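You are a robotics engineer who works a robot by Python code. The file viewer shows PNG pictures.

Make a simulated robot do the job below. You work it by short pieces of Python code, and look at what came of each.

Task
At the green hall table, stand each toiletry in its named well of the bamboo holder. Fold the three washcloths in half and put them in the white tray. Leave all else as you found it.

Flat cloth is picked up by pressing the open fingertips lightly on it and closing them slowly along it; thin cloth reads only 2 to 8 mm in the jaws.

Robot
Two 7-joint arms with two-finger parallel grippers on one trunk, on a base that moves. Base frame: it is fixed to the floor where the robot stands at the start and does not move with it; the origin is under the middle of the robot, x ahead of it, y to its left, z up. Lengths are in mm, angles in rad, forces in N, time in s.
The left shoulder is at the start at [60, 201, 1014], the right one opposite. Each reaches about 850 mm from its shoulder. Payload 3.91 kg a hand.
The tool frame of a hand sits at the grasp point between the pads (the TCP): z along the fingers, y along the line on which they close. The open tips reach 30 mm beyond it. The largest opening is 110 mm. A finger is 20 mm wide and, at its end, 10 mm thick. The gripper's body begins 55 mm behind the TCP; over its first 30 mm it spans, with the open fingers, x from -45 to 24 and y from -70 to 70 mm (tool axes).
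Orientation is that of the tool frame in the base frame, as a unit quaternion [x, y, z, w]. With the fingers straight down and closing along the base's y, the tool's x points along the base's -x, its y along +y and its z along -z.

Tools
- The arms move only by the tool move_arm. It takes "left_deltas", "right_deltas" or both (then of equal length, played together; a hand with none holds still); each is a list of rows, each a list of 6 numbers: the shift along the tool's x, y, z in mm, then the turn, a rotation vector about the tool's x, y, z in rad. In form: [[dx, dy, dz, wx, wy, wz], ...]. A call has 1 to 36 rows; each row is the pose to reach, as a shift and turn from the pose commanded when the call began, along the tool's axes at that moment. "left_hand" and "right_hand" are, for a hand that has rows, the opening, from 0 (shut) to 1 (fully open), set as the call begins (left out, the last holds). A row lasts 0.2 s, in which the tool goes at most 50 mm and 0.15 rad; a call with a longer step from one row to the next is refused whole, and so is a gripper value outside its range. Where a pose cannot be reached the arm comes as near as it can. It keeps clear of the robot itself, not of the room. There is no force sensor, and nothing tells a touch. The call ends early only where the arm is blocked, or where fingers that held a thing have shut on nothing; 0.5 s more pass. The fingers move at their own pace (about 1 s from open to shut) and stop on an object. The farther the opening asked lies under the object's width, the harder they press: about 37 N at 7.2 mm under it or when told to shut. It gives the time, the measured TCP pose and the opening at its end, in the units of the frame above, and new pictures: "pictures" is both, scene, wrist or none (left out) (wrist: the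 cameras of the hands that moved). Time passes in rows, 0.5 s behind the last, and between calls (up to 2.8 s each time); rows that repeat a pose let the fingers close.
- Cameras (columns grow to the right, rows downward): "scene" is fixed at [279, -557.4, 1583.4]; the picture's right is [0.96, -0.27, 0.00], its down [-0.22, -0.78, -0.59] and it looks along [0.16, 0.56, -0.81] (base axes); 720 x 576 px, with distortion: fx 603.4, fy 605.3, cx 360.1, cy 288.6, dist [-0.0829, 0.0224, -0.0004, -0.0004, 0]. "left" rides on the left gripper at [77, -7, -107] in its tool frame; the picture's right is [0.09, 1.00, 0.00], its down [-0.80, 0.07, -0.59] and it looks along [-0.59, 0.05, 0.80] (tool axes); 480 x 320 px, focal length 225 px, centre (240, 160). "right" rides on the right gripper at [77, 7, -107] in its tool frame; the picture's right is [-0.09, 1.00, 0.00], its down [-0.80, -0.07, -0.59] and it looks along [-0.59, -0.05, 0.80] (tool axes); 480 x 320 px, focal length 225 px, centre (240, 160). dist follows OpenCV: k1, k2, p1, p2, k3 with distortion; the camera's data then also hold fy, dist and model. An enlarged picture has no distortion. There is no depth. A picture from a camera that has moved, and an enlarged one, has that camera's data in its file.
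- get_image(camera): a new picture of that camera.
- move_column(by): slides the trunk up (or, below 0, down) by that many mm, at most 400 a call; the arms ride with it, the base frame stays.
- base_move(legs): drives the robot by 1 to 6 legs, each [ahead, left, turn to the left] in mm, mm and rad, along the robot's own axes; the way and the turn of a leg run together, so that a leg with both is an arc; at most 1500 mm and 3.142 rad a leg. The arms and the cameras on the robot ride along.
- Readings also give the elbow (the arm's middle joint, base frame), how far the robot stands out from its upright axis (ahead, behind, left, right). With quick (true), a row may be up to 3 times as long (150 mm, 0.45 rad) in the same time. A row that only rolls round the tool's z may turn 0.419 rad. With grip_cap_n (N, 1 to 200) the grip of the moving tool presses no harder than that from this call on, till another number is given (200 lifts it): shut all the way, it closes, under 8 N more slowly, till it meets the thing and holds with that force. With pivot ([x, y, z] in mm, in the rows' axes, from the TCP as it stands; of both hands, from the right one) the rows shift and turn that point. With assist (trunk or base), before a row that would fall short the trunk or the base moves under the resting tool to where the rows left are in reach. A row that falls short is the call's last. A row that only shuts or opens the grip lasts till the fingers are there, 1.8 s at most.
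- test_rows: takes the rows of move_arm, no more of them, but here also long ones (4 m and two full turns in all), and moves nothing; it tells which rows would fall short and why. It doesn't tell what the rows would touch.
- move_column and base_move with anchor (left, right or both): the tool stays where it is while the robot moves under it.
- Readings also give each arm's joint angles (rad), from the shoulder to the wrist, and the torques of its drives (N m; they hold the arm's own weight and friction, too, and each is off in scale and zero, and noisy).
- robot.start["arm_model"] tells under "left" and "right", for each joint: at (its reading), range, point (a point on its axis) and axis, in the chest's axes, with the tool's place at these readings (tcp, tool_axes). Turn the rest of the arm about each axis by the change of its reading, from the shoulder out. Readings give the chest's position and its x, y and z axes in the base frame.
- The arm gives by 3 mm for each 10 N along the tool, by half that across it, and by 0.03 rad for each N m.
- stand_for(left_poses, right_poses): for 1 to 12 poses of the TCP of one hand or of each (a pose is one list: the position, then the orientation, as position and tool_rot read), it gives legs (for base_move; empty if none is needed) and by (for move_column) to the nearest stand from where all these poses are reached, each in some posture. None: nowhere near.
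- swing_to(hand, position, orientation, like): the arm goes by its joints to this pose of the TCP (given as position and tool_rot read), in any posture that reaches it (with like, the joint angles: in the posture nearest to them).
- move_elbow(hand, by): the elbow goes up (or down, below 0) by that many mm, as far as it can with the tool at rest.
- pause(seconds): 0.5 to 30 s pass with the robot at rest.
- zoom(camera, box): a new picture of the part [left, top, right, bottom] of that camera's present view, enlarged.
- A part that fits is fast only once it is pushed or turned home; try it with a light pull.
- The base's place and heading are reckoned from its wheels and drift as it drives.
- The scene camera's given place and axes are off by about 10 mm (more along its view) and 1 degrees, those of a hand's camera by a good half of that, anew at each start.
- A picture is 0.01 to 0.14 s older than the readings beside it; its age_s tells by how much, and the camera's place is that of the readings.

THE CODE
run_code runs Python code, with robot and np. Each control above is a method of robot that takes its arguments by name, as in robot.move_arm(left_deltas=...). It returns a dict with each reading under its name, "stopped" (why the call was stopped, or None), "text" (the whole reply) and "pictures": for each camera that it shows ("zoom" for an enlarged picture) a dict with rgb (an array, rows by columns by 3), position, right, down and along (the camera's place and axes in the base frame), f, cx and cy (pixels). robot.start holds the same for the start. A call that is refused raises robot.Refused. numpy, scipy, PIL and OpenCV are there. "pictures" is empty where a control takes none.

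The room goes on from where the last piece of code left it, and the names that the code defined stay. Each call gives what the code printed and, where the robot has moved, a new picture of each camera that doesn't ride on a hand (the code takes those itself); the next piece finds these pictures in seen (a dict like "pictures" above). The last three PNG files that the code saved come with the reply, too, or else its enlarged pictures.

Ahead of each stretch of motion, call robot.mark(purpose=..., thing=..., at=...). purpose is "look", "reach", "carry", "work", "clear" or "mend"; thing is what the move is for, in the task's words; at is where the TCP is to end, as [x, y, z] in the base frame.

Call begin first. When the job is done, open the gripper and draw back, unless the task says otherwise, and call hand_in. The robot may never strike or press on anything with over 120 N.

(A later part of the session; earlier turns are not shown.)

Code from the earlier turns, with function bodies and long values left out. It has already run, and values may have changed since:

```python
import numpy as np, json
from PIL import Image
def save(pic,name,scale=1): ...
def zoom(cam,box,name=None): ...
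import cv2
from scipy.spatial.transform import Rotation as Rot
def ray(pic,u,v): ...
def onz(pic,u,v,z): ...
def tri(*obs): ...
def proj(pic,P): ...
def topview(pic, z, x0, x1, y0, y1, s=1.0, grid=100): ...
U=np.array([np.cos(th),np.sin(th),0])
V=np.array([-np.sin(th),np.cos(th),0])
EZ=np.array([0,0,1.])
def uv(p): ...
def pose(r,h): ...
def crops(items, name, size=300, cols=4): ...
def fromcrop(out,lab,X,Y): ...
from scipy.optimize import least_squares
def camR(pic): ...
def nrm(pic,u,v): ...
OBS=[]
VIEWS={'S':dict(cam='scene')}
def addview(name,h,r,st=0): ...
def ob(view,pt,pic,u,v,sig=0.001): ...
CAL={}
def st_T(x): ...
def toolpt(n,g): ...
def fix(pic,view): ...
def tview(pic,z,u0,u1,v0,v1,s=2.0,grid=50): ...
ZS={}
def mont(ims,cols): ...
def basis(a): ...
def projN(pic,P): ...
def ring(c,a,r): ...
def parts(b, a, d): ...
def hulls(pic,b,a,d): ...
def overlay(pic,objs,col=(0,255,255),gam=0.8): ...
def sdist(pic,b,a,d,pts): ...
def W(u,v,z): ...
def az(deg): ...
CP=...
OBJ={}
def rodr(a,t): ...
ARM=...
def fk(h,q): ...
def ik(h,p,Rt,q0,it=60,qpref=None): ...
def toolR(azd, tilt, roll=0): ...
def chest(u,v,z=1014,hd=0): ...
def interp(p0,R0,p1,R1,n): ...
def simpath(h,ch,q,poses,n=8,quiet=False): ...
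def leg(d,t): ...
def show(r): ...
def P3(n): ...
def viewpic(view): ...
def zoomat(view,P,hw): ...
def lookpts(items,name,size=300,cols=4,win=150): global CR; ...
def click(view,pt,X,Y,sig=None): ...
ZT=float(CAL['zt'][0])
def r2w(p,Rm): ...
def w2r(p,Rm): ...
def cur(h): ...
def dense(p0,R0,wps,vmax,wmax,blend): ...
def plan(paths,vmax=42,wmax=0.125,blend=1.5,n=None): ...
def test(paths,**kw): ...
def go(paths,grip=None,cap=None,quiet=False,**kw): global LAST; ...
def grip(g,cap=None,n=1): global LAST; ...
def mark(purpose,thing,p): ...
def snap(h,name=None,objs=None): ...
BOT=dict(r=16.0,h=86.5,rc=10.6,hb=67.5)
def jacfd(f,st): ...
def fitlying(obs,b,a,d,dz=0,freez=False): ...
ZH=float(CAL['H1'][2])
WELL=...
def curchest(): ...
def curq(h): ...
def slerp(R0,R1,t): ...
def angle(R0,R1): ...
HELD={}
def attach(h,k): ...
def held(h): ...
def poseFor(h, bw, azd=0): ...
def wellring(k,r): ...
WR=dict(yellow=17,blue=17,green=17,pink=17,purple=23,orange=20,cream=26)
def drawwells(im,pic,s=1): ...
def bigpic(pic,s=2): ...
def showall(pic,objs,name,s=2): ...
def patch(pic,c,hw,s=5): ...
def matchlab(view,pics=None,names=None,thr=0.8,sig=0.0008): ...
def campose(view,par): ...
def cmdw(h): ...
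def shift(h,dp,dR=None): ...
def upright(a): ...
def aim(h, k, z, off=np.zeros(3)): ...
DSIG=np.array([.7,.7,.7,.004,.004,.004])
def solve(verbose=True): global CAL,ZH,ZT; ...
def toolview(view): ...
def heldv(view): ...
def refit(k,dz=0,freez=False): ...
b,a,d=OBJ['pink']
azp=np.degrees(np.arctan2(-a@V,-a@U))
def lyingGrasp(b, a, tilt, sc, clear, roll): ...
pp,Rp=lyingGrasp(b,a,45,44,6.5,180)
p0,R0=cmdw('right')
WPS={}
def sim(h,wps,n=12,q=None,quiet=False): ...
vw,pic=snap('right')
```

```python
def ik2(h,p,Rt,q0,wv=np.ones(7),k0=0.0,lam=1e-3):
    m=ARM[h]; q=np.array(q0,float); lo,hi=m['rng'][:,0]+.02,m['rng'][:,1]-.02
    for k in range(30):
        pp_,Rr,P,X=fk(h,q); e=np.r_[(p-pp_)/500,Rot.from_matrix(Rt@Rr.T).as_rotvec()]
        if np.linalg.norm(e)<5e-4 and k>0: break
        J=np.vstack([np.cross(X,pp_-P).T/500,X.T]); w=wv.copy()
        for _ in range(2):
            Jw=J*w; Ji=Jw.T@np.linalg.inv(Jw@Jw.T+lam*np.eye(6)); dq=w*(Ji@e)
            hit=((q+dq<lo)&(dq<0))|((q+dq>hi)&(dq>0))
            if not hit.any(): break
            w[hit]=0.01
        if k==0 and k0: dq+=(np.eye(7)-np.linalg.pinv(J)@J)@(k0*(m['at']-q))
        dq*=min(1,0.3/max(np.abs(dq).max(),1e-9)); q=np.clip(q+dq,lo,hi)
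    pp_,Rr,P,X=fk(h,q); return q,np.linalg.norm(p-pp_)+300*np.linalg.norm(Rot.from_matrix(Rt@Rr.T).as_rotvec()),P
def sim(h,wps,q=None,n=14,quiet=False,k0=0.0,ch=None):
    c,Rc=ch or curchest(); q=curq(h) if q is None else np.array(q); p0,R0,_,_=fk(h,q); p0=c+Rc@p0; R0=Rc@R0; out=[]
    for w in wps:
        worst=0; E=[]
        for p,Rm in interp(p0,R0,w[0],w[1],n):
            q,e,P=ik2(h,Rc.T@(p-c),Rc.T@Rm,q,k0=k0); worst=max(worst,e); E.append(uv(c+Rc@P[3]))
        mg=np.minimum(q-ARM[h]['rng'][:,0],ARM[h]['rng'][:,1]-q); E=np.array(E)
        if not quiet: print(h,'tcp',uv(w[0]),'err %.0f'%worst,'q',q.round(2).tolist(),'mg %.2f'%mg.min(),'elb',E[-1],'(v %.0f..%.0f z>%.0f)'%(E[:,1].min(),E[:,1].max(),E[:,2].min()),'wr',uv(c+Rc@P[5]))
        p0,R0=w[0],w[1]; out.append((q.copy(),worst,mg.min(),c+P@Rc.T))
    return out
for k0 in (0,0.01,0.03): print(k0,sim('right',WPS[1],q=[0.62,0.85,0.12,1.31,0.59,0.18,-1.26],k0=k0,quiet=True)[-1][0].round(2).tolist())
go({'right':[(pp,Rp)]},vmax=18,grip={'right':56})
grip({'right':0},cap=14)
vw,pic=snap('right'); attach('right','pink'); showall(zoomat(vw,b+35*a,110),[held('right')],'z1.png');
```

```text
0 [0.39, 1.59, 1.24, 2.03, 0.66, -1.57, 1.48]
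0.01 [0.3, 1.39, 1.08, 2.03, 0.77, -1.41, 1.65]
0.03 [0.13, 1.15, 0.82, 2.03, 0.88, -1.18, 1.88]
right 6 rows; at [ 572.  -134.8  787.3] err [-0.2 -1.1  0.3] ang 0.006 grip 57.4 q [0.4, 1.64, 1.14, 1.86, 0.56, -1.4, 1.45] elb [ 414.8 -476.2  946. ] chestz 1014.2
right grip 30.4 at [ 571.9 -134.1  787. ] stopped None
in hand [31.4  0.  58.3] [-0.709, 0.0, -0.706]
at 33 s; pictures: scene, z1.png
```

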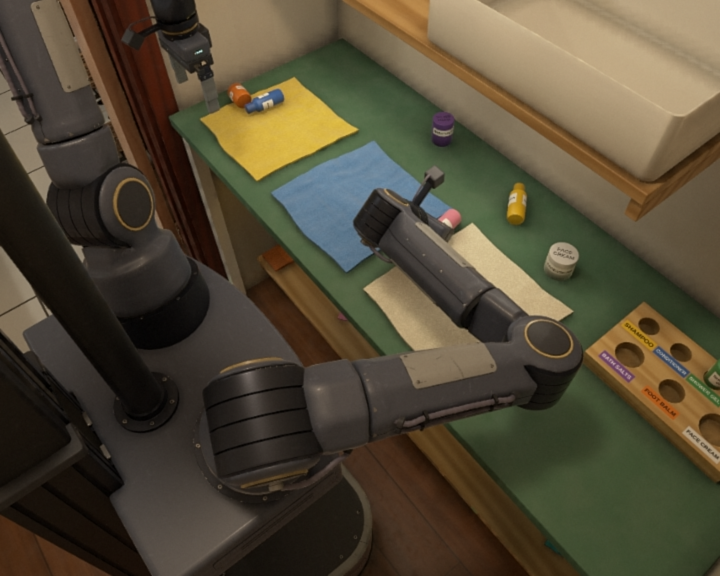

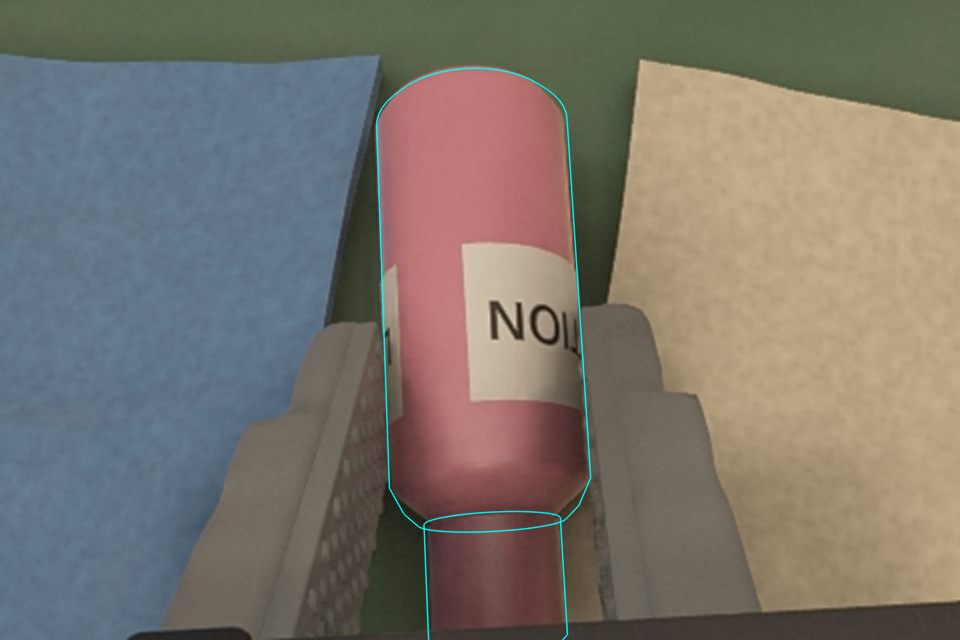

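```python
def localize(view,wells,names=None,excl=[]):
    h=VIEWS[view]['cam']; n0=len(OBS); matchlab(view,names=names); pts=OBS[n0:]; del OBS[n0:]
    E=[]
    for k in wells:
        c=W(*WELL[k],ZH); u_,v_=proj(viewpic(view),c)
        if not(0<u_<480 and -10<v_<185): continue
        z=zoomat(view,c,70); g=cv2.GaussianBlur(np.asarray(z['rgb']).astype(np.float32)[...,0],(0,0),1.2)
        Hs=[H for o in excl for H in hulls(z,*o)]
        for t in np.linspace(0,2*np.pi,60,endpoint=False):
            e=np.cos(t)*U+np.sin(t)*V; q0,q1=projN(z,np.array([c+WR[k]*e,c+WR[k]*(np.cos(t+.01)*U+np.sin(t+.01)*V)]))
            nn=np.array([(q1-q0)[1],-(q1-q0)[0]]); nn/=np.linalg.norm(nn)
            if nn@(q0-projN(z,c))<0: nn=-nn
            ss=np.arange(-12,12.1,.5); Q=(q0+ss[:,None]*nn).astype(np.float32)
            if Q.min()<1 or Q[:,0].max()>478 or Q[:,1].max()>318: continue
            if any(cv2.pointPolygonTest(H,(float(q0[0]),float(q0[1])),True)>-10 for H in Hs): continue
            pr=cv2.remap(g,Q[None,:,0],Q[None,:,1],cv2.INTER_LINEAR)[0]; dg=np.log(pr[4:]+5)-np.log(pr[:-4]+5); i=dg.argmax()
            if dg[i]<0.1 or i==0 or i==len(dg)-1: continue
            w=np.clip(dg-0.6*dg[i],0,None)*(abs(np.arange(len(dg))-i)<5); s_=(w@ss[2:-2])/w.sum()
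            E.append((c+(WR[k]-0.1)*e,nrm(z,*(q0+s_*nn)),nn))
    def f(e):
        o,Rw=campose(view,{**CAL,'d'+view:e}); r=[e/DSIG]
        for _,pt,xy,sg in pts: q=Rw.T@(P3(pt)-o); r.append((q[:2]/q[2]-xy)/0.001)
        for P,xy,nn in E: q=Rw.T@(P-o); r.append([nn@(q[:2]/q[2]-xy)/0.002])
        return np.concatenate(r)
    s=least_squares(f,np.zeros(6),x_scale=DSIG,loss='soft_l1'); CAL['d'+view]=s.x
    print('edges',len(E),'labels',len(pts),'corr',s.x[:3],(s.x[3:]*1000).round(1),'rms',np.sqrt(np.mean(s.fun**2)).round(2))
def report(view,k):
    b,a,d=heldv(view); e=uv(b)-np.r_[WELL[k],ZH]; print('bottom rel. well',e,'axis',np.round(uv(a),3).tolist()); return e,a
p0,R0=cmdw('right')
ph,Rq=poseFor('right',W(*WELL['pink'],ZH+7)+W(1,0.5,0))
wp=[(p0+50*EZ-15*U,R0,0.7),(W(520,-430,885),toolR(azp/2,45,90)),(ph+W(-85,0,28),Rq),(ph+W(-12,0,8),Rq,0.55),(ph,Rq,0.3)]
sim('right',wp); test({'right':wp},wmax=0.14)
```

```text
right tcp [ 557.1 -133.7  837. ] err 0 q [0.37, 1.59, 1.24, 1.93, 0.66, -1.5, 1.43] mg 0.47 elb [ 421.2 -469.7  968. ] (v -471..-470 z>944) wr [ 414.3 -158.1  982.1]
right tcp [ 520. -430.  885.] err 0 q [1.19, 0.71, 1.14, 2.24, 0.93, -0.62, -0.17] mg 0.41 elb [ 190.1 -638.1 1186.8] (v -642..-490 z>981) wr [ 375.5 -442.3 1029.9]
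right tcp [ 601.7 -688.9  880.5] err 0 q [0.84, 0.62, 0.17, 1.47, 0.67, 0.33, -1.44] mg 1.18 elb [ 237.5 -589.9 1224.2] (v -633..-572 z>1198) wr [ 456.4 -689.  1025.2]
right tcp [ 674.7 -688.9  860.5] err 0 q [0.66, 0.8, 0.03, 1.2, 0.61, 0.38, -1.26] mg 1.16 elb [ 299.4 -578.2 1184.6] (v -590..-578 z>1185) wr [ 529.4 -688.9 1005.2]
right tcp [ 686.7 -688.9  852.5] err 0 q [0.64, 0.85, 0.01, 1.14, 0.6, 0.39, -1.24] mg 1.11 elb [ 310.  -576.7 1173.7] (v -578..-577 z>1174) wr [ 541.4 -689.   997.2]
30 rows: every row is in reach
at 33 s; pictures: scene
```

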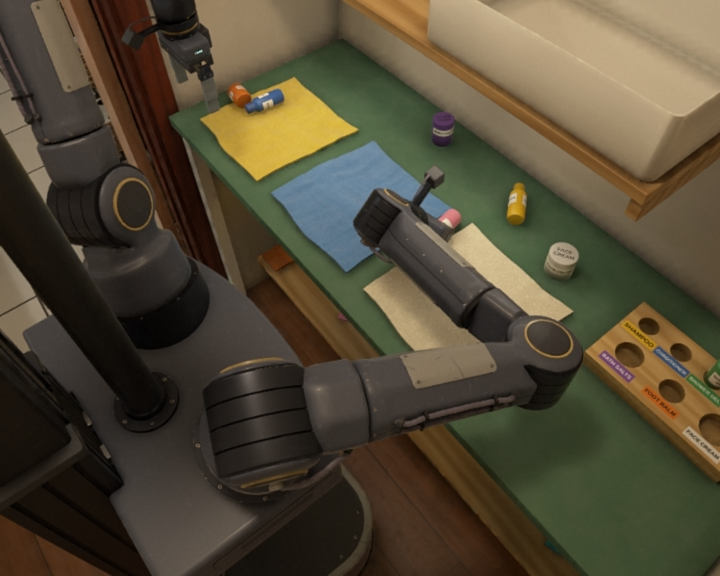

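```python
mark('carry','lotion',ph-25*EZ)
go({'right':wp},wmax=0.14)
vw,pic=snap('right')
localize(vw,['pink','blue','yellow','cream','orange'],excl=[held('right'),OBJ['green']])
e,a=report(vw,'pink')
showall(zoomat(vw,heldv(vw)[0]+20*EZ,110),[heldv(vw),OBJ['green']],'z1.png',2.5);
```

```text
right 30 rows; at [ 686.8 -690.2  852.6] err [ 0.2 -1.3  0.1] ang 0.002 grip 30.4 q [0.65, 0.84, 0.03, 1.15, 0.57, 0.39, -1.23] elb [ 304.9 -582.7 1174. ] chestz 1014.1
R10 [('co1', 0.8, 0.1, 0.97), ('co2', 0.7, 0.0, 0.98), ('sg0', 0.6, -0.1, 0.98), ('sg1', 0.4, -0.0, 0.97), ('sg2', 0.3, -0.1, 0.97)]
edges 96 labels 5 corr [-0.5 -0.2  0.4] [-0.4  0.5 -3.6] rms 0.3
bottom rel. well [ 0.6 -1.   7.5] axis [0.001, 0.004, 1.0]
at 40 s; pictures: scene, z1.png
```

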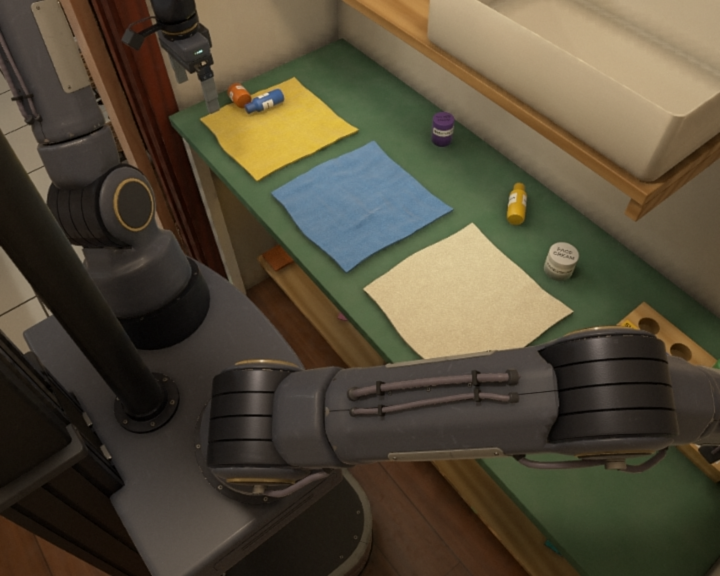

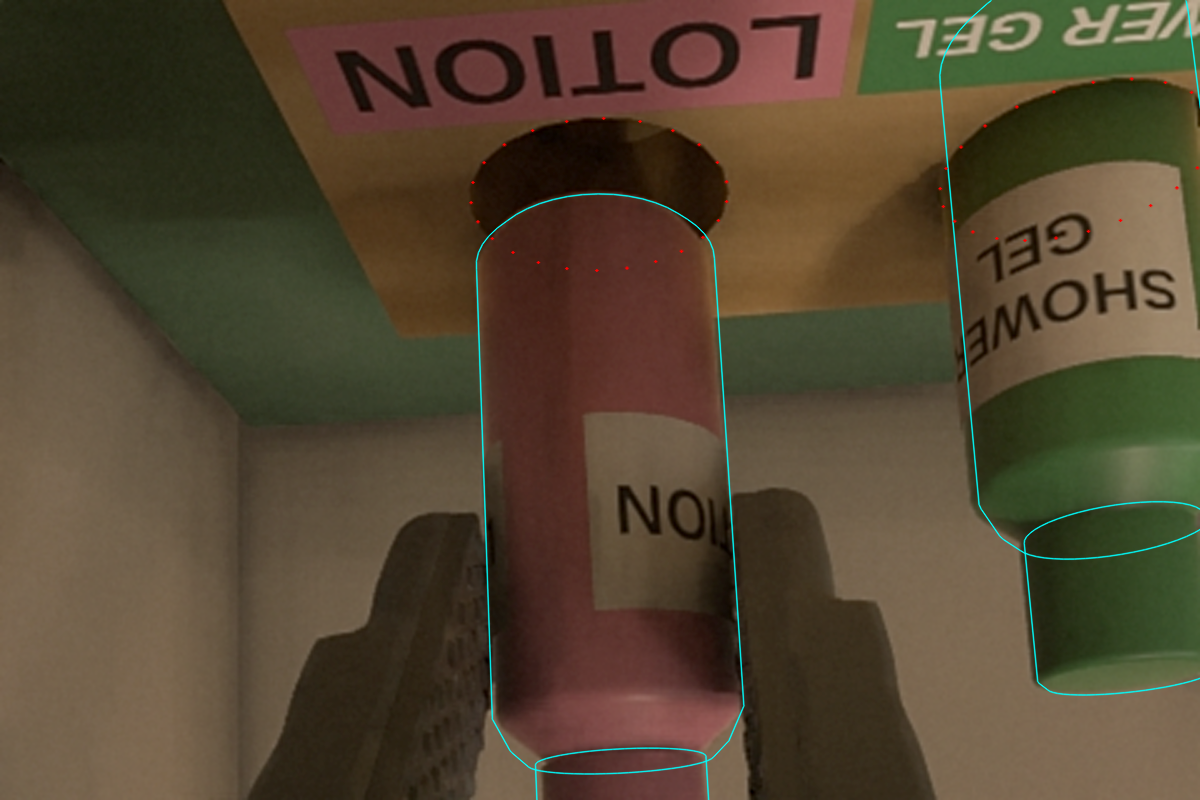

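```python
def insert(e,depth=17.5,bias=(0.6,0.0)):
    dxy=W(bias[0]-e[0],bias[1]-e[1],0)
    return go({'right':[shift('right',dxy-EZ*max(e[2]-3,0)),shift('right',dxy-EZ*(e[2]+depth))]},vmax=7,blend=1)
insert(e)
print(uv(held('right')[0]))
vw,pic=snap('right'); showall(pic,[held('right')],'r.png');
```

```text
right 5 rows; at [ 687.2 -690.1  836.3] err [ 0.5 -2.1  8.9] ang 0.020 grip 30.8 q [0.7, 0.88, 0.09, 1.15, 0.58, 0.34, -1.29] elb [ 304.3 -592.1 1160. ] chestz 1014.1
[ 707.6 -690.5  773.3]
at 41 s; pictures: scene, r.png
```

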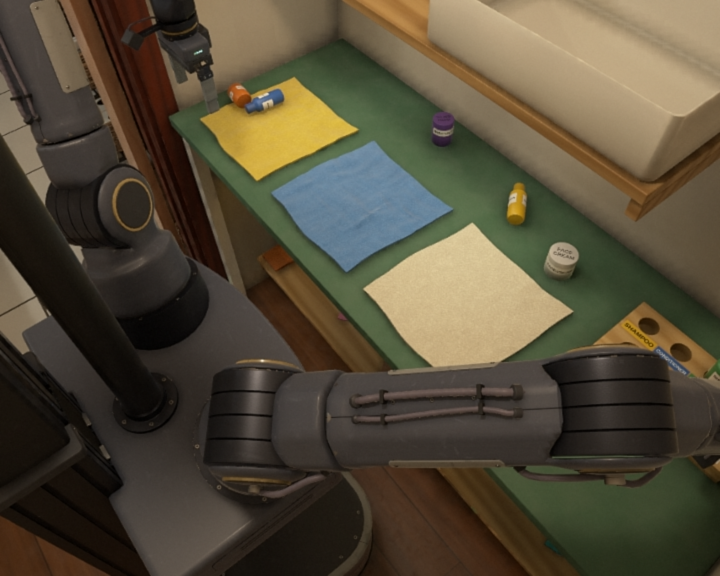

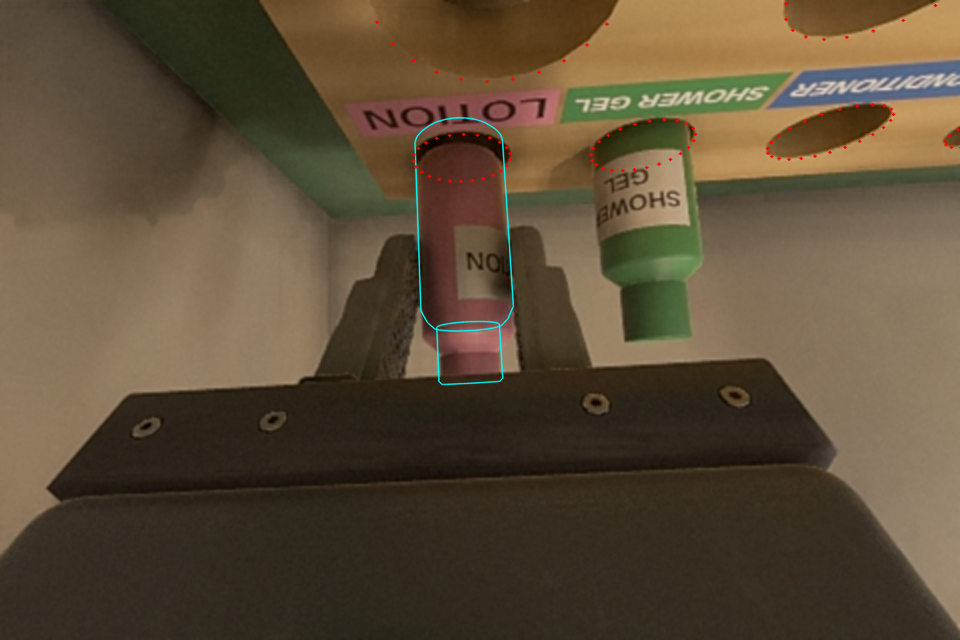

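```python
localize(vw,['pink','blue','yellow','cream','orange'],excl=[held('right'),OBJ['green']])
report(vw,'pink')
zj=zoomat(vw,heldv(vw)[0]+40*EZ,100); showall(zj,[],'z1.png',2.5)
showall(zoomat(vw,W(*WELL['pink'],ZH),40),[],'z2.png',2);
```

```text
R11 [('co1', -0.4, -0.5, 0.97), ('co2', -0.5, -0.4, 0.98), ('sg0', -0.6, -0.4, 0.98), ('sg1', -0.8, -0.2, 0.96), ('sg2', -0.9, -0.1, 0.97)]
edges 79 labels 5 corr [0.  0.  0.7] [-0.5  0.2 -3. ] rms 0.31
bottom rel. well [ 2.8 -1.2 -8.1] axis [-0.019, 0.009, 1.0]
at 41 s; pictures: z1.png, z2.png
```

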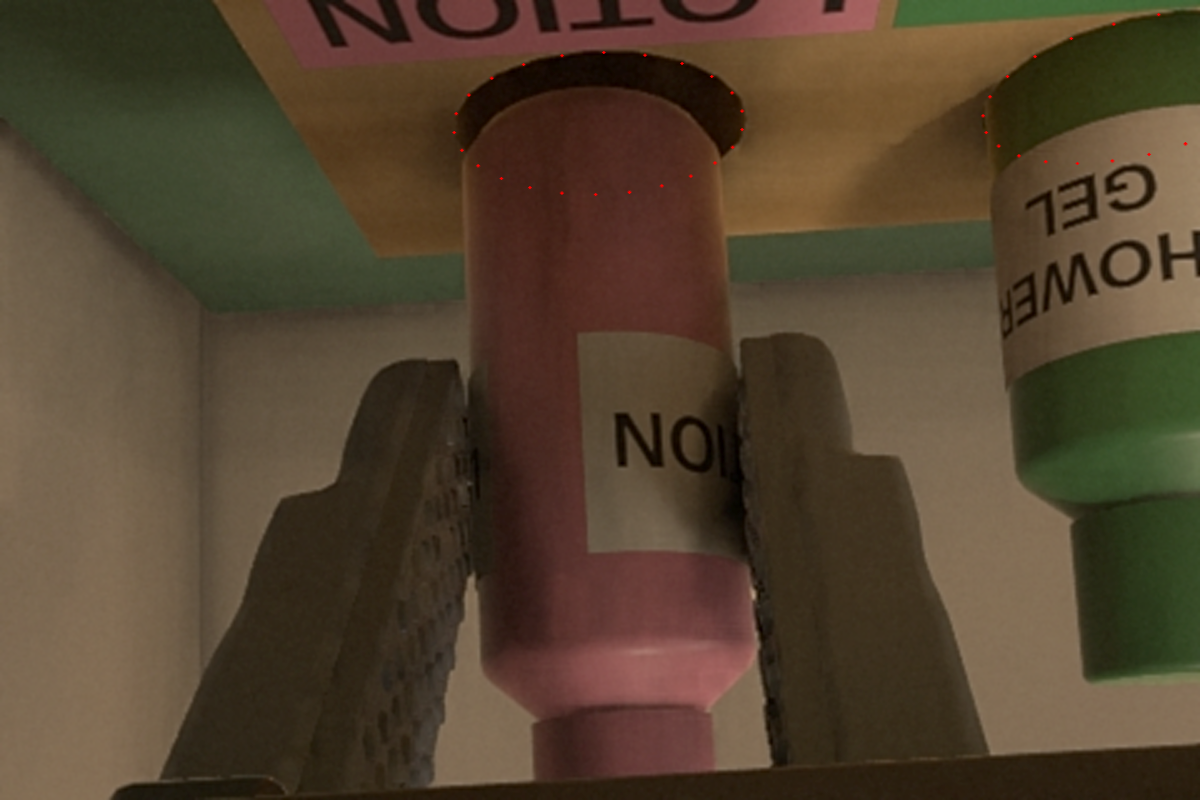

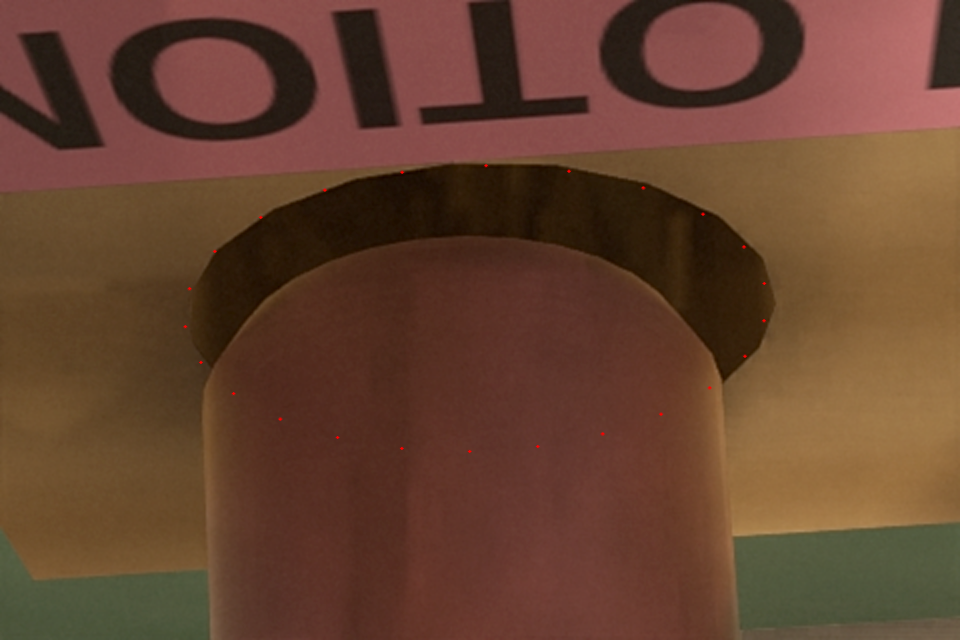

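```python
BOT['r']=16.0
def parts(b,a,d):
    r,h=d['r'],d['h']; e=2.4
    if 'rc' in d:
        hb=d['hb']; rc=d['rc']
        return [np.vstack([ring(b+a*s,a,q) for s,q in((0,r-e),(e*.42,r-e*.35),(e*1.2,r),(hb-6,r),(hb-2,r-2.5),(hb,rc+1))]),np.vstack([ring(b+a*s,a,q) for s,q in((hb,rc),(h-1,rc),(h,rc-1))])]
    return [np.vstack([ring(b+a*s,a,q) for s,q in((0,r-e),(e*.42,r-e*.35),(e*1.2,r),(h-1,r),(h,r-1))])]
ANG=np.linspace(0,2*np.pi,96,endpoint=False)
def widths(view,b,a,d,ss,show=None):
    # edge profiles across the silhouette at heights ss; returns left/right edge offsets in mm from the axis
    out=[];strips=[]
    for s in ss:
        c=b+a*s; z=zoomat(view,c,40); w=c-z['position']; w-=a*(w@a); dist=np.linalg.norm(w); e=np.cross(a,w/dist)
        t=np.arange(-d['r']-4,d['r']+4,0.05); ds=np.arange(-1.5,1.51,0.1)
        P=c+t[None,:,None]*e+ds[:,None,None]*a; q=projN(z,P).astype(np.float32)
        im=cv2.remap(np.asarray(z['rgb']).astype(np.float32),q[...,0],q[...,1],cv2.INTER_LINEAR); strips.append(im)
        pr=cv2.GaussianBlur(im.mean(0)[None],(0,0),1.5)[0]; g=np.linalg.norm(np.gradient(pr,axis=0),axis=1)
        ed=[]
        for sg in(-1,1):
            m=(abs(sg*t-d['r'])<2.5); i=np.where(m)[0][g[m].argmax()]; ed.append(float(t[i]))
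        half=(ed[1]-ed[0])/2; ang=np.arctan(half/dist)
        out.append((s,ed,round((ed[0]+ed[1])/2,2),round(dist*np.sin(ang),2),round(d['r']/np.sin(ang)-dist,1)))
    for o in out: print('s',o[0],'edges',np.round(o[1],2).tolist(),'mid',o[2],'r_app',o[3],'further by',o[4])
    if show: Image.fromarray(np.clip(255*(np.vstack(strips)/255)**.6,0,255).astype(np.uint8)).resize((1200,60*len(ss))).save(show)
    return out
b,a,d=heldv(vw); b2=b+a*8.1
widths(vw,b2,a,BOT,[5,9,13,17,21,56,59,75],show='w.png')
z2=zoomat(vw,W(*WELL['pink'],ZH),40)
print('near foot edge on the rim plane',uv(onz(z2,235,118,ZH))-np.r_[WELL['pink'],ZH])
gb=OBJ['green']; widths(vw,gb[0],EZ,BOT,[21,52,56,59]);
```

```text
s 5 edges [-15.6, 15.35] mid -0.12 r_app 15.39 further by 5.9
s 9 edges [-15.6, 15.0] mid -0.3 r_app 15.22 further by 7.7
s 13 edges [-15.65, 15.05] mid -0.3 r_app 15.27 further by 7.2
s 17 edges [-15.6, 15.45] mid -0.07 r_app 15.44 further by 5.4
s 21 edges [-15.4, 15.45] mid 0.03 r_app 15.35 further by 6.4
s 56 edges [-17.0, 15.85] mid -0.57 r_app 16.33 further by -3.0
s 59 edges [-15.45, 15.8] mid 0.18 r_app 15.54 further by 4.4
s 75 edges [-16.65, 16.55] mid -0.05 r_app 16.5 further by -4.6
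near foot edge on the rim plane [-9.8  0.6  0. ]
s 21 edges [-16.45, 15.5] mid -0.47 r_app 15.89 further by 1.1
s 52 edges [-16.65, 15.5] mid -0.57 r_app 15.99 further by 0.1
s 56 edges [-16.65, 15.55] mid -0.55 r_app 16.02 further by -0.2
s 59 edges [-16.7, 15.55] mid -0.57 r_app 16.04 further by -0.4
at 41 s; pictures: w.png
```

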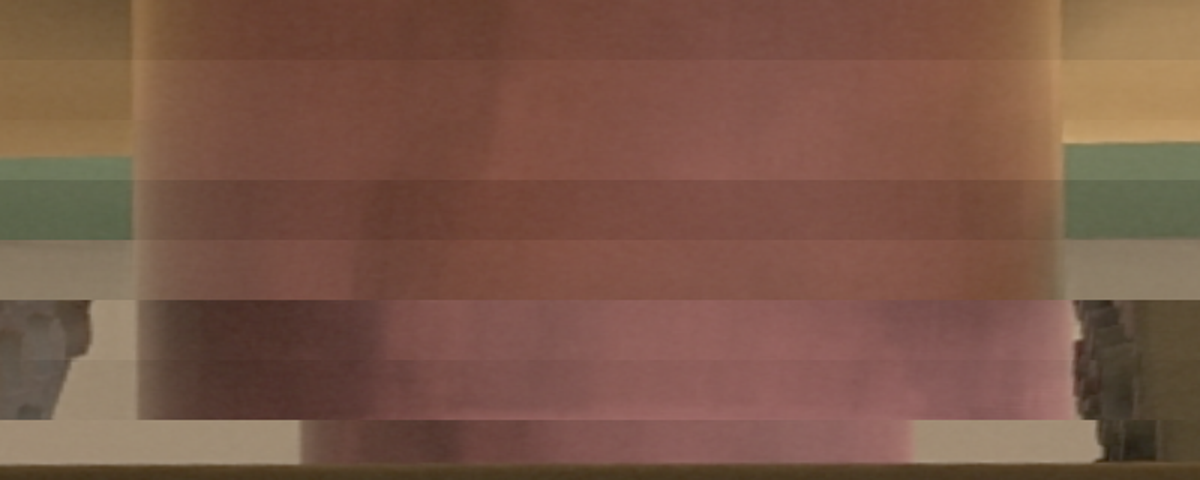

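```python
mark('mend','lotion',ph-16*EZ)
go({'right':[shift('right',W(0,0,8.0))]},vmax=8,blend=1)
vw,pic=snap('right')
localize(vw,['pink','blue','yellow','cream','orange'],excl=[held('right'),OBJ['green']])
report(vw,'pink')
b,a,d=heldv(vw); b2=b+a*8.1
widths(vw,b2,a,BOT,[5,9,13,17,21,59],show='w.png')
z2=zoomat(vw,W(*WELL['pink'],ZH),40); showall(z2,[],'z2.png',2.5)
zj=zoomat(vw,heldv(vw)[0]+40*EZ,100); showall(zj,[],'z1.png',2.5);
```

```text
right 2 rows; at [ 687.5 -690.   836.2] err [ 0.7 -2.1  0.8] ang 0.009 grip 30.4 q [0.69, 0.87, 0.08, 1.14, 0.58, 0.35, -1.27] elb [ 306.4 -589.7 1162. ] chestz 1013.9
R12 [('co1', 0.1, 0.1, 0.96), ('co2', 0.0, 0.1, 0.98), ('sg0', -0.0, 0.1, 0.98), ('sg1', -0.2, 0.1, 0.96), ('sg2', -0.3, 0.1, 0.97)]
edges 76 labels 5 corr [ 0.1 -0.   0.1] [-2.4 -3.2 -2.4] rms 0.29
bottom rel. well [ 2.6 -0.9 -8.9] axis [-0.012, 0.003, 1.0]
s 5 edges [-15.8, 15.15] mid -0.32 r_app 15.39 further by 5.9
s 9 edges [-15.8, 14.8] mid -0.5 r_app 15.22 further by 7.7
s 13 edges [-15.4, 14.85] mid -0.27 r_app 15.05 further by 9.5
s 17 edges [-15.75, 15.3] mid -0.22 r_app 15.44 further by 5.4
s 21 edges [-15.75, 15.05] mid -0.35 r_app 15.32 further by 6.7
s 59 edges [-15.4, 15.6] mid 0.1 r_app 15.42 further by 5.7
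at 42 s; pictures: scene, w.png, z2.png, z1.png
```

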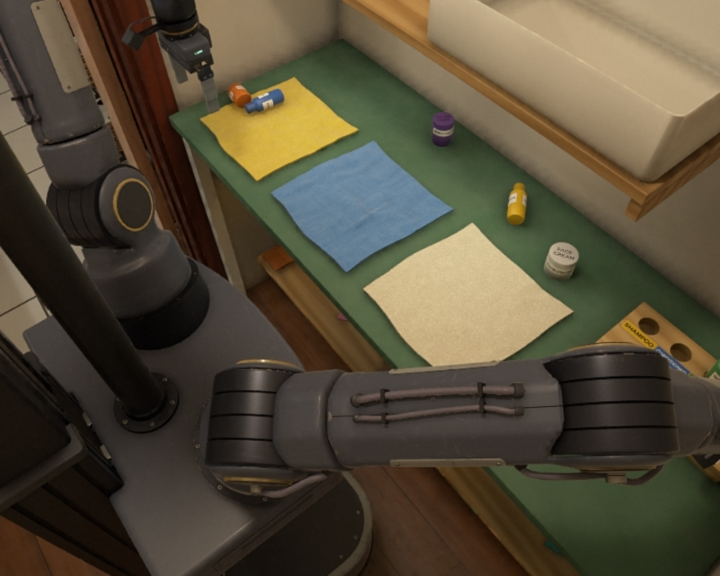

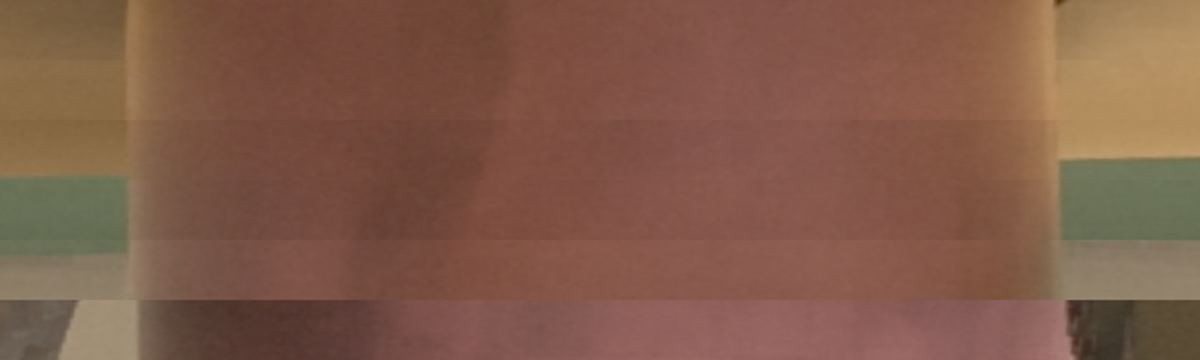

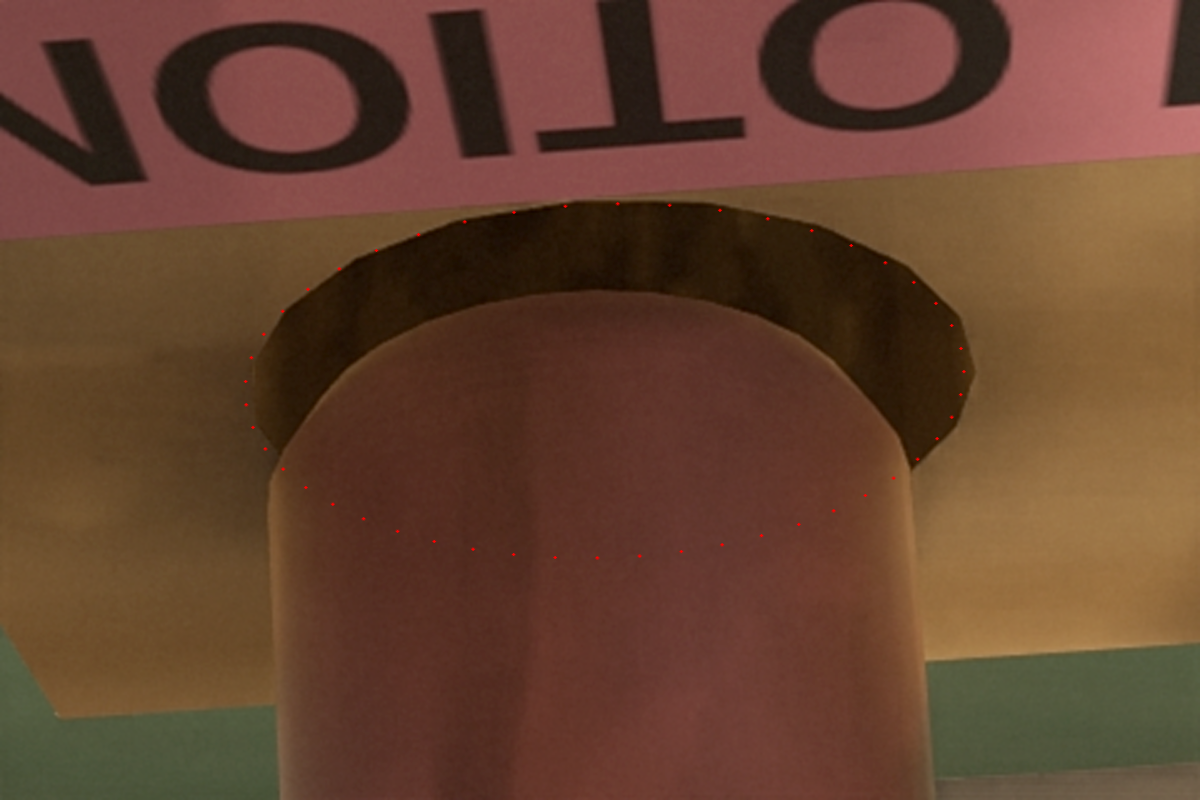

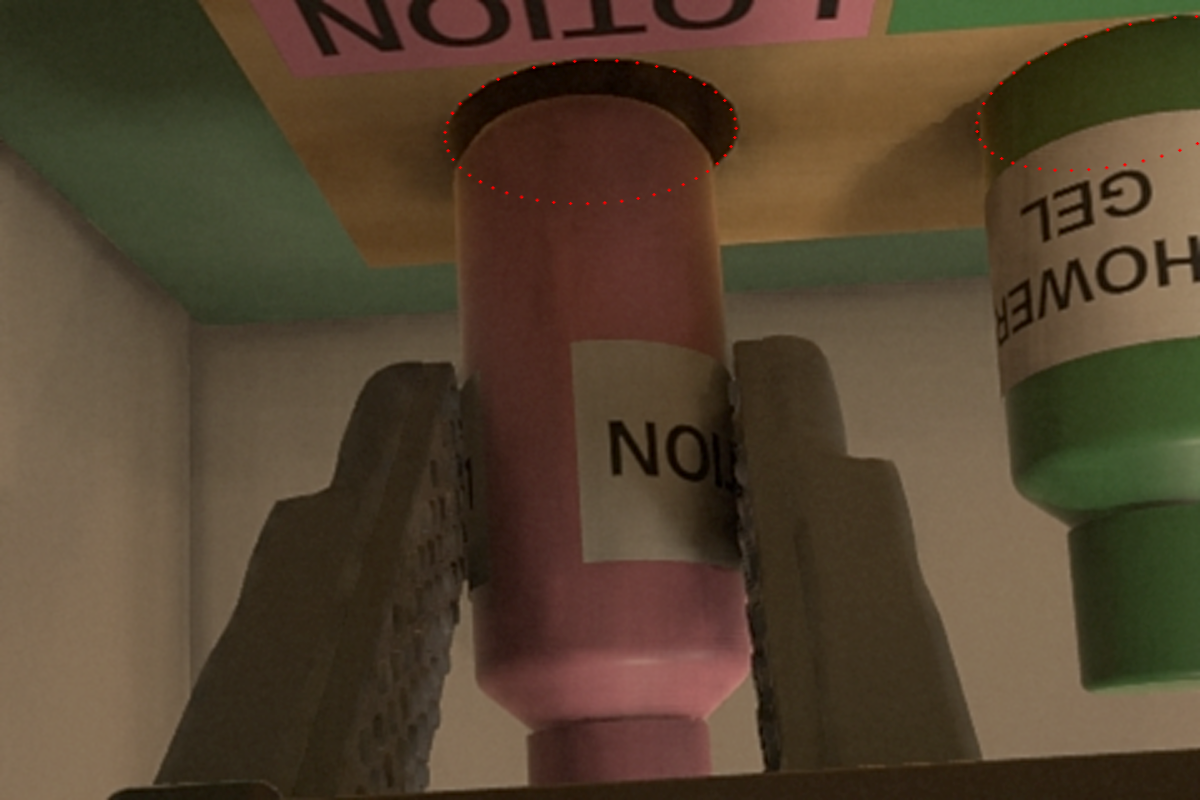

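```python
def unroll(z,b,a,r,s0,s1,sc=10,amax=70):
    w=z['position']-(b+a*40); w-=a*(w@a); w/=np.linalg.norm(w); e=np.cross(a,w)
    t=np.radians(np.arange(-amax,amax,np.degrees(1/sc/r))); s=np.arange(s1,s0,-1/sc)
    P=b+s[:,None,None]*a+r*(np.cos(t)[None,:,None]*w+np.sin(t)[None,:,None]*e); q=projN(z,P).astype(np.float32)
    return cv2.remap(np.asarray(z['rgb']).astype(np.float32),q[...,0],q[...,1],cv2.INTER_LINEAR),s,t
def labeledges(view,b,a,r,guess,angs):
    out=[]
    for s_ in guess:
        z=zoomat(view,b+a*s_-r*U,50); im,s,t=unroll(z,b,a,r,s_-5,s_+5,20); row=[]
        for an in angs:
            m=abs(np.degrees(t)-an)<4; pr=cv2.GaussianBlur(im[:,m].mean(1)[:,None],(0,0),1.5)[:,0]; g=np.linalg.norm(np.gradient(pr,axis=0),axis=1); row.append(s[g.argmax()])
        out.append(row)
    return np.array(out)
b,a,d=heldv(vw); b2=b+a*8.9
ims=[unroll(zoomat(vw,b2+45*EZ,90),b2,a,16,-3,75)[0],unroll(zoomat(vw,OBJ['green'][0]+50*EZ,90),OBJ['green'][0],EZ,16,-3,75)[0]]
Image.fromarray(mont([255*(i/255)**.7 for i in ims],2)).save('w.png')
print('foot edge',uv(onz(z2,600/2.5-.3,289.5/2.5-.3,ZH))-np.r_[WELL['pink'],ZH], 'near rim',uv(onz(z2,620/2.5-.3,200/2.5-.3,ZH))-np.r_[WELL['pink'],ZH])
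print([ (uv(onz(z2,x/2.5-.3,y/2.5-.3,ZH))-np.r_[WELL['pink'],ZH])[:2].round(1).tolist() for x,y in [(345,370),(400,336),(480,304),(600,289.5),(700,299),(760,316),(828,359)]])
```

```text
foot edge [-10.    0.7   0. ] near rim [-17.1   2.2   0. ]
[[-4.6, -11.7], [-7.3, -8.7], [-9.5, -4.8], [-10.0, 0.7], [-8.5, 5.1], [-6.6, 7.7], [-2.3, 10.6]]
at 42 s; pictures: w.png
```

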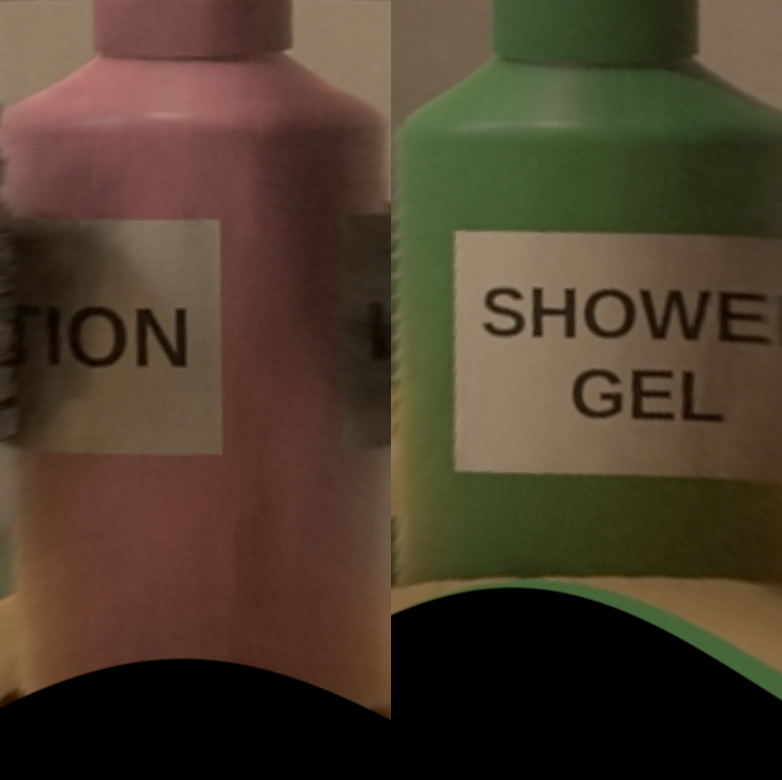

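```python
WELL['pink']=(WELL['pink'][0],WELL['pink'][1]+0.4)
bt,at,d=HELD['right']; p,Rm=toolview(vw); bw=W(WELL['pink'][0]+4.5,WELL['pink'][1]-1.5,ZH-0.2); bt=Rm.T@(bw-p); HELD['right']=(bt,at,d); print(bt)
# the arm springs back about 0.6 mm in u and 0.9 mm in v once the foot is free
dxy=W(-4.5+0.9,1.5-0.8,0)
go({'right':[shift('right',2.8*EZ),shift('right',dxy+2.8*EZ),shift('right',dxy-3.5*EZ)]},vmax=4,blend=1)
vw,pic=snap('right')
localize(vw,['pink','blue','yellow','cream','orange'],excl=[held('right'),OBJ['green']])
e,a=report(vw,'pink')
z2=zoomat(vw,W(*WELL['pink'],ZH+10),55); showall(z2,[heldv(vw)],'z2.png',2.5);
```

```text
[23.9 -0.3 53.6]
right 5 rows; at [ 682.8 -687.7  832.1] err [-0.3 -0.5  0.2] ang 0.004 grip 30.4 q [0.7, 0.87, 0.09, 1.17, 0.58, 0.34, -1.28] elb [ 303.4 -591.8 1163. ] chestz 1014.1
R13 [('co1', -0.1, 0.4, 0.97), ('co2', -0.2, 0.4, 0.98), ('sg0', -0.2, 0.4, 0.98), ('sg1', -0.3, 0.4, 0.96), ('sg2', -0.4, 0.5, 0.96)]
edges 106 labels 5 corr [ 0.1 -0.6  0.5] [ 1.4  3.7 -0.2] rms 0.4
bottom rel. well [-1.1  0.5 -4.2] axis [0.0, 0.0, 1.0]
at 44 s; pictures: scene, z2.png
```

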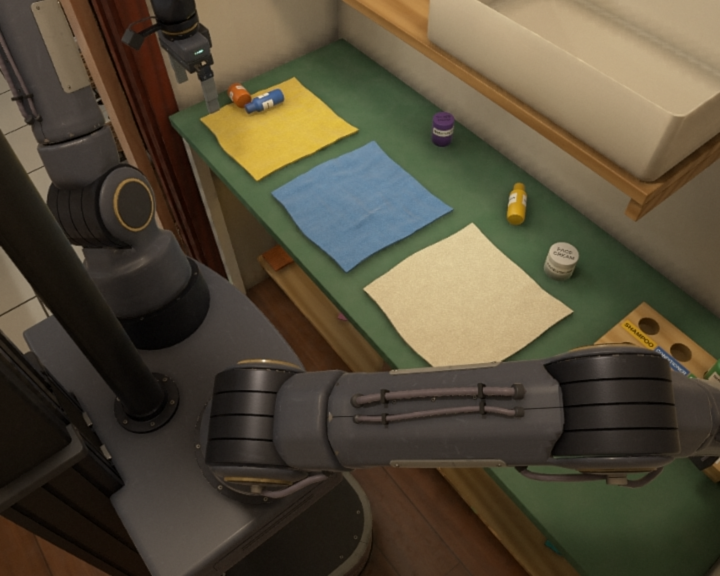

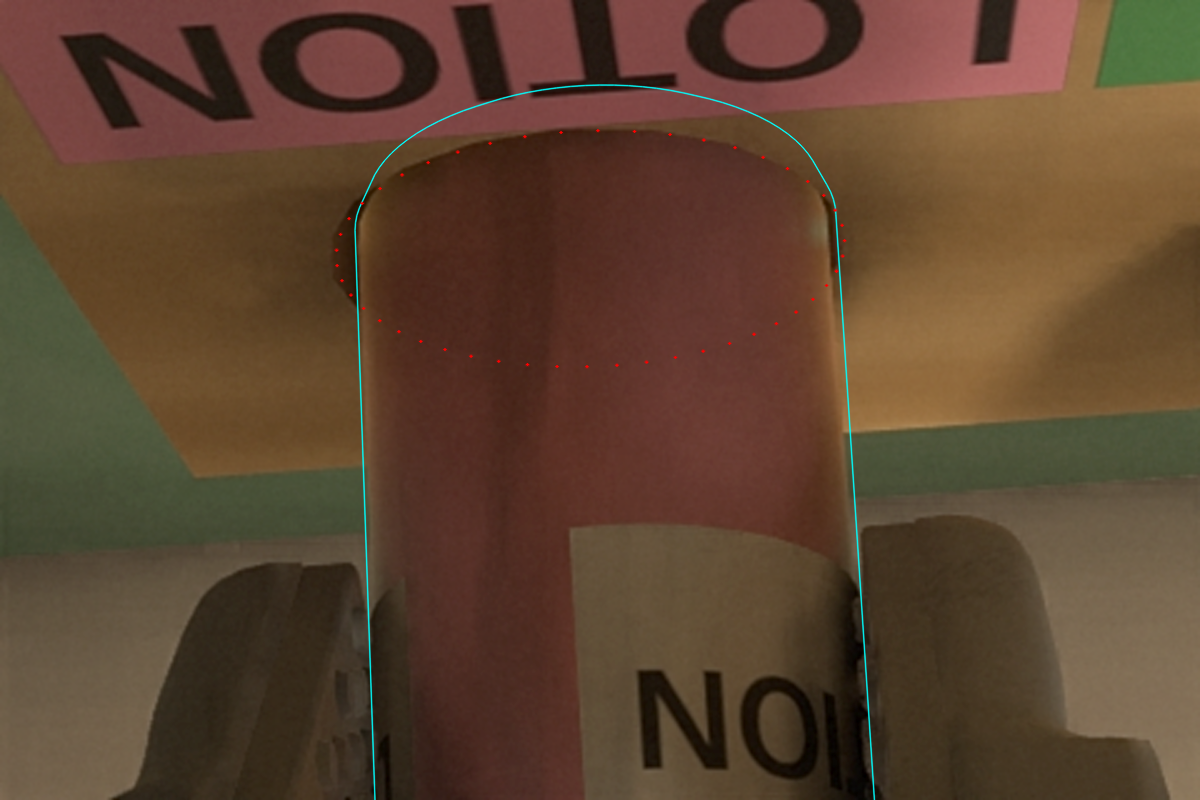

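```python
mark('carry','lotion',cur('right')[0]-13.3*EZ)
go({'right':[shift('right',W(0.3,-0.4,-13.3))]},vmax=7,blend=1)
mark('clear','lotion',cur('right')[0]+W(-45,0,45))
grip({'right':44})
vw,pic=snap('right'); OBJ['pink']=(W(*WELL['pink'],ZH-18),EZ,BOT); showall(pic,[OBJ['pink'],OBJ['green']],'r.png'); 
localize(vw,['pink','blue','yellow','cream','orange'],excl=[held('right'),OBJ['green']])
widths(vw,OBJ['pink'][0],EZ,BOT,[21,24,56,59],show='w.png'); widths(vw,OBJ['green'][0],EZ,BOT,[21,52,56,59]);
```

```text
right 3 rows; at [ 683.6 -688.3  819.2] err [ 0.2 -0.7  0.6] ang 0.003 grip 30.4 q [0.71, 0.9, 0.1, 1.16, 0.58, 0.33, -1.3] elb [ 306. -596. 1153.] chestz 1014.1
right grip 44.4 at [ 683.3 -688.3  819.4] stopped None
R14 [('co1', -0.1, -0.3, 0.96), ('co2', -0.2, -0.3, 0.98), ('sg0', -0.2, -0.3, 0.99), ('sg1', -0.4, -0.3, 0.95), ('sg2', -0.5, -0.4, 0.93)]
edges 122 labels 5 corr [0.  0.3 0.3] [-0.3  3.1 -1.3] rms 0.53
s 21 edges [-15.9, 16.1] mid 0.1 r_app 15.91 further by 0.8
s 24 edges [-15.65, 15.8] mid 0.08 r_app 15.64 further by 3.5
s 56 edges [-15.85, 16.0] mid 0.08 r_app 15.84 further by 1.6
s 59 edges [-15.85, 15.9] mid 0.03 r_app 15.79 further by 2.0
s 21 edges [-16.6, 15.5] mid -0.55 r_app 15.97 further by 0.3
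s 52 edges [-15.5, 15.45] mid -0.02 r_app 15.4 further by 6.2
s 56 edges [-13.75, 15.45] mid 0.85 r_app 14.54 further by 16.2
s 59 edges [-14.25, 15.45] mid 0.6 r_app 14.79 further by 13.2
at 46 s; pictures: scene, r.png, w.png
```

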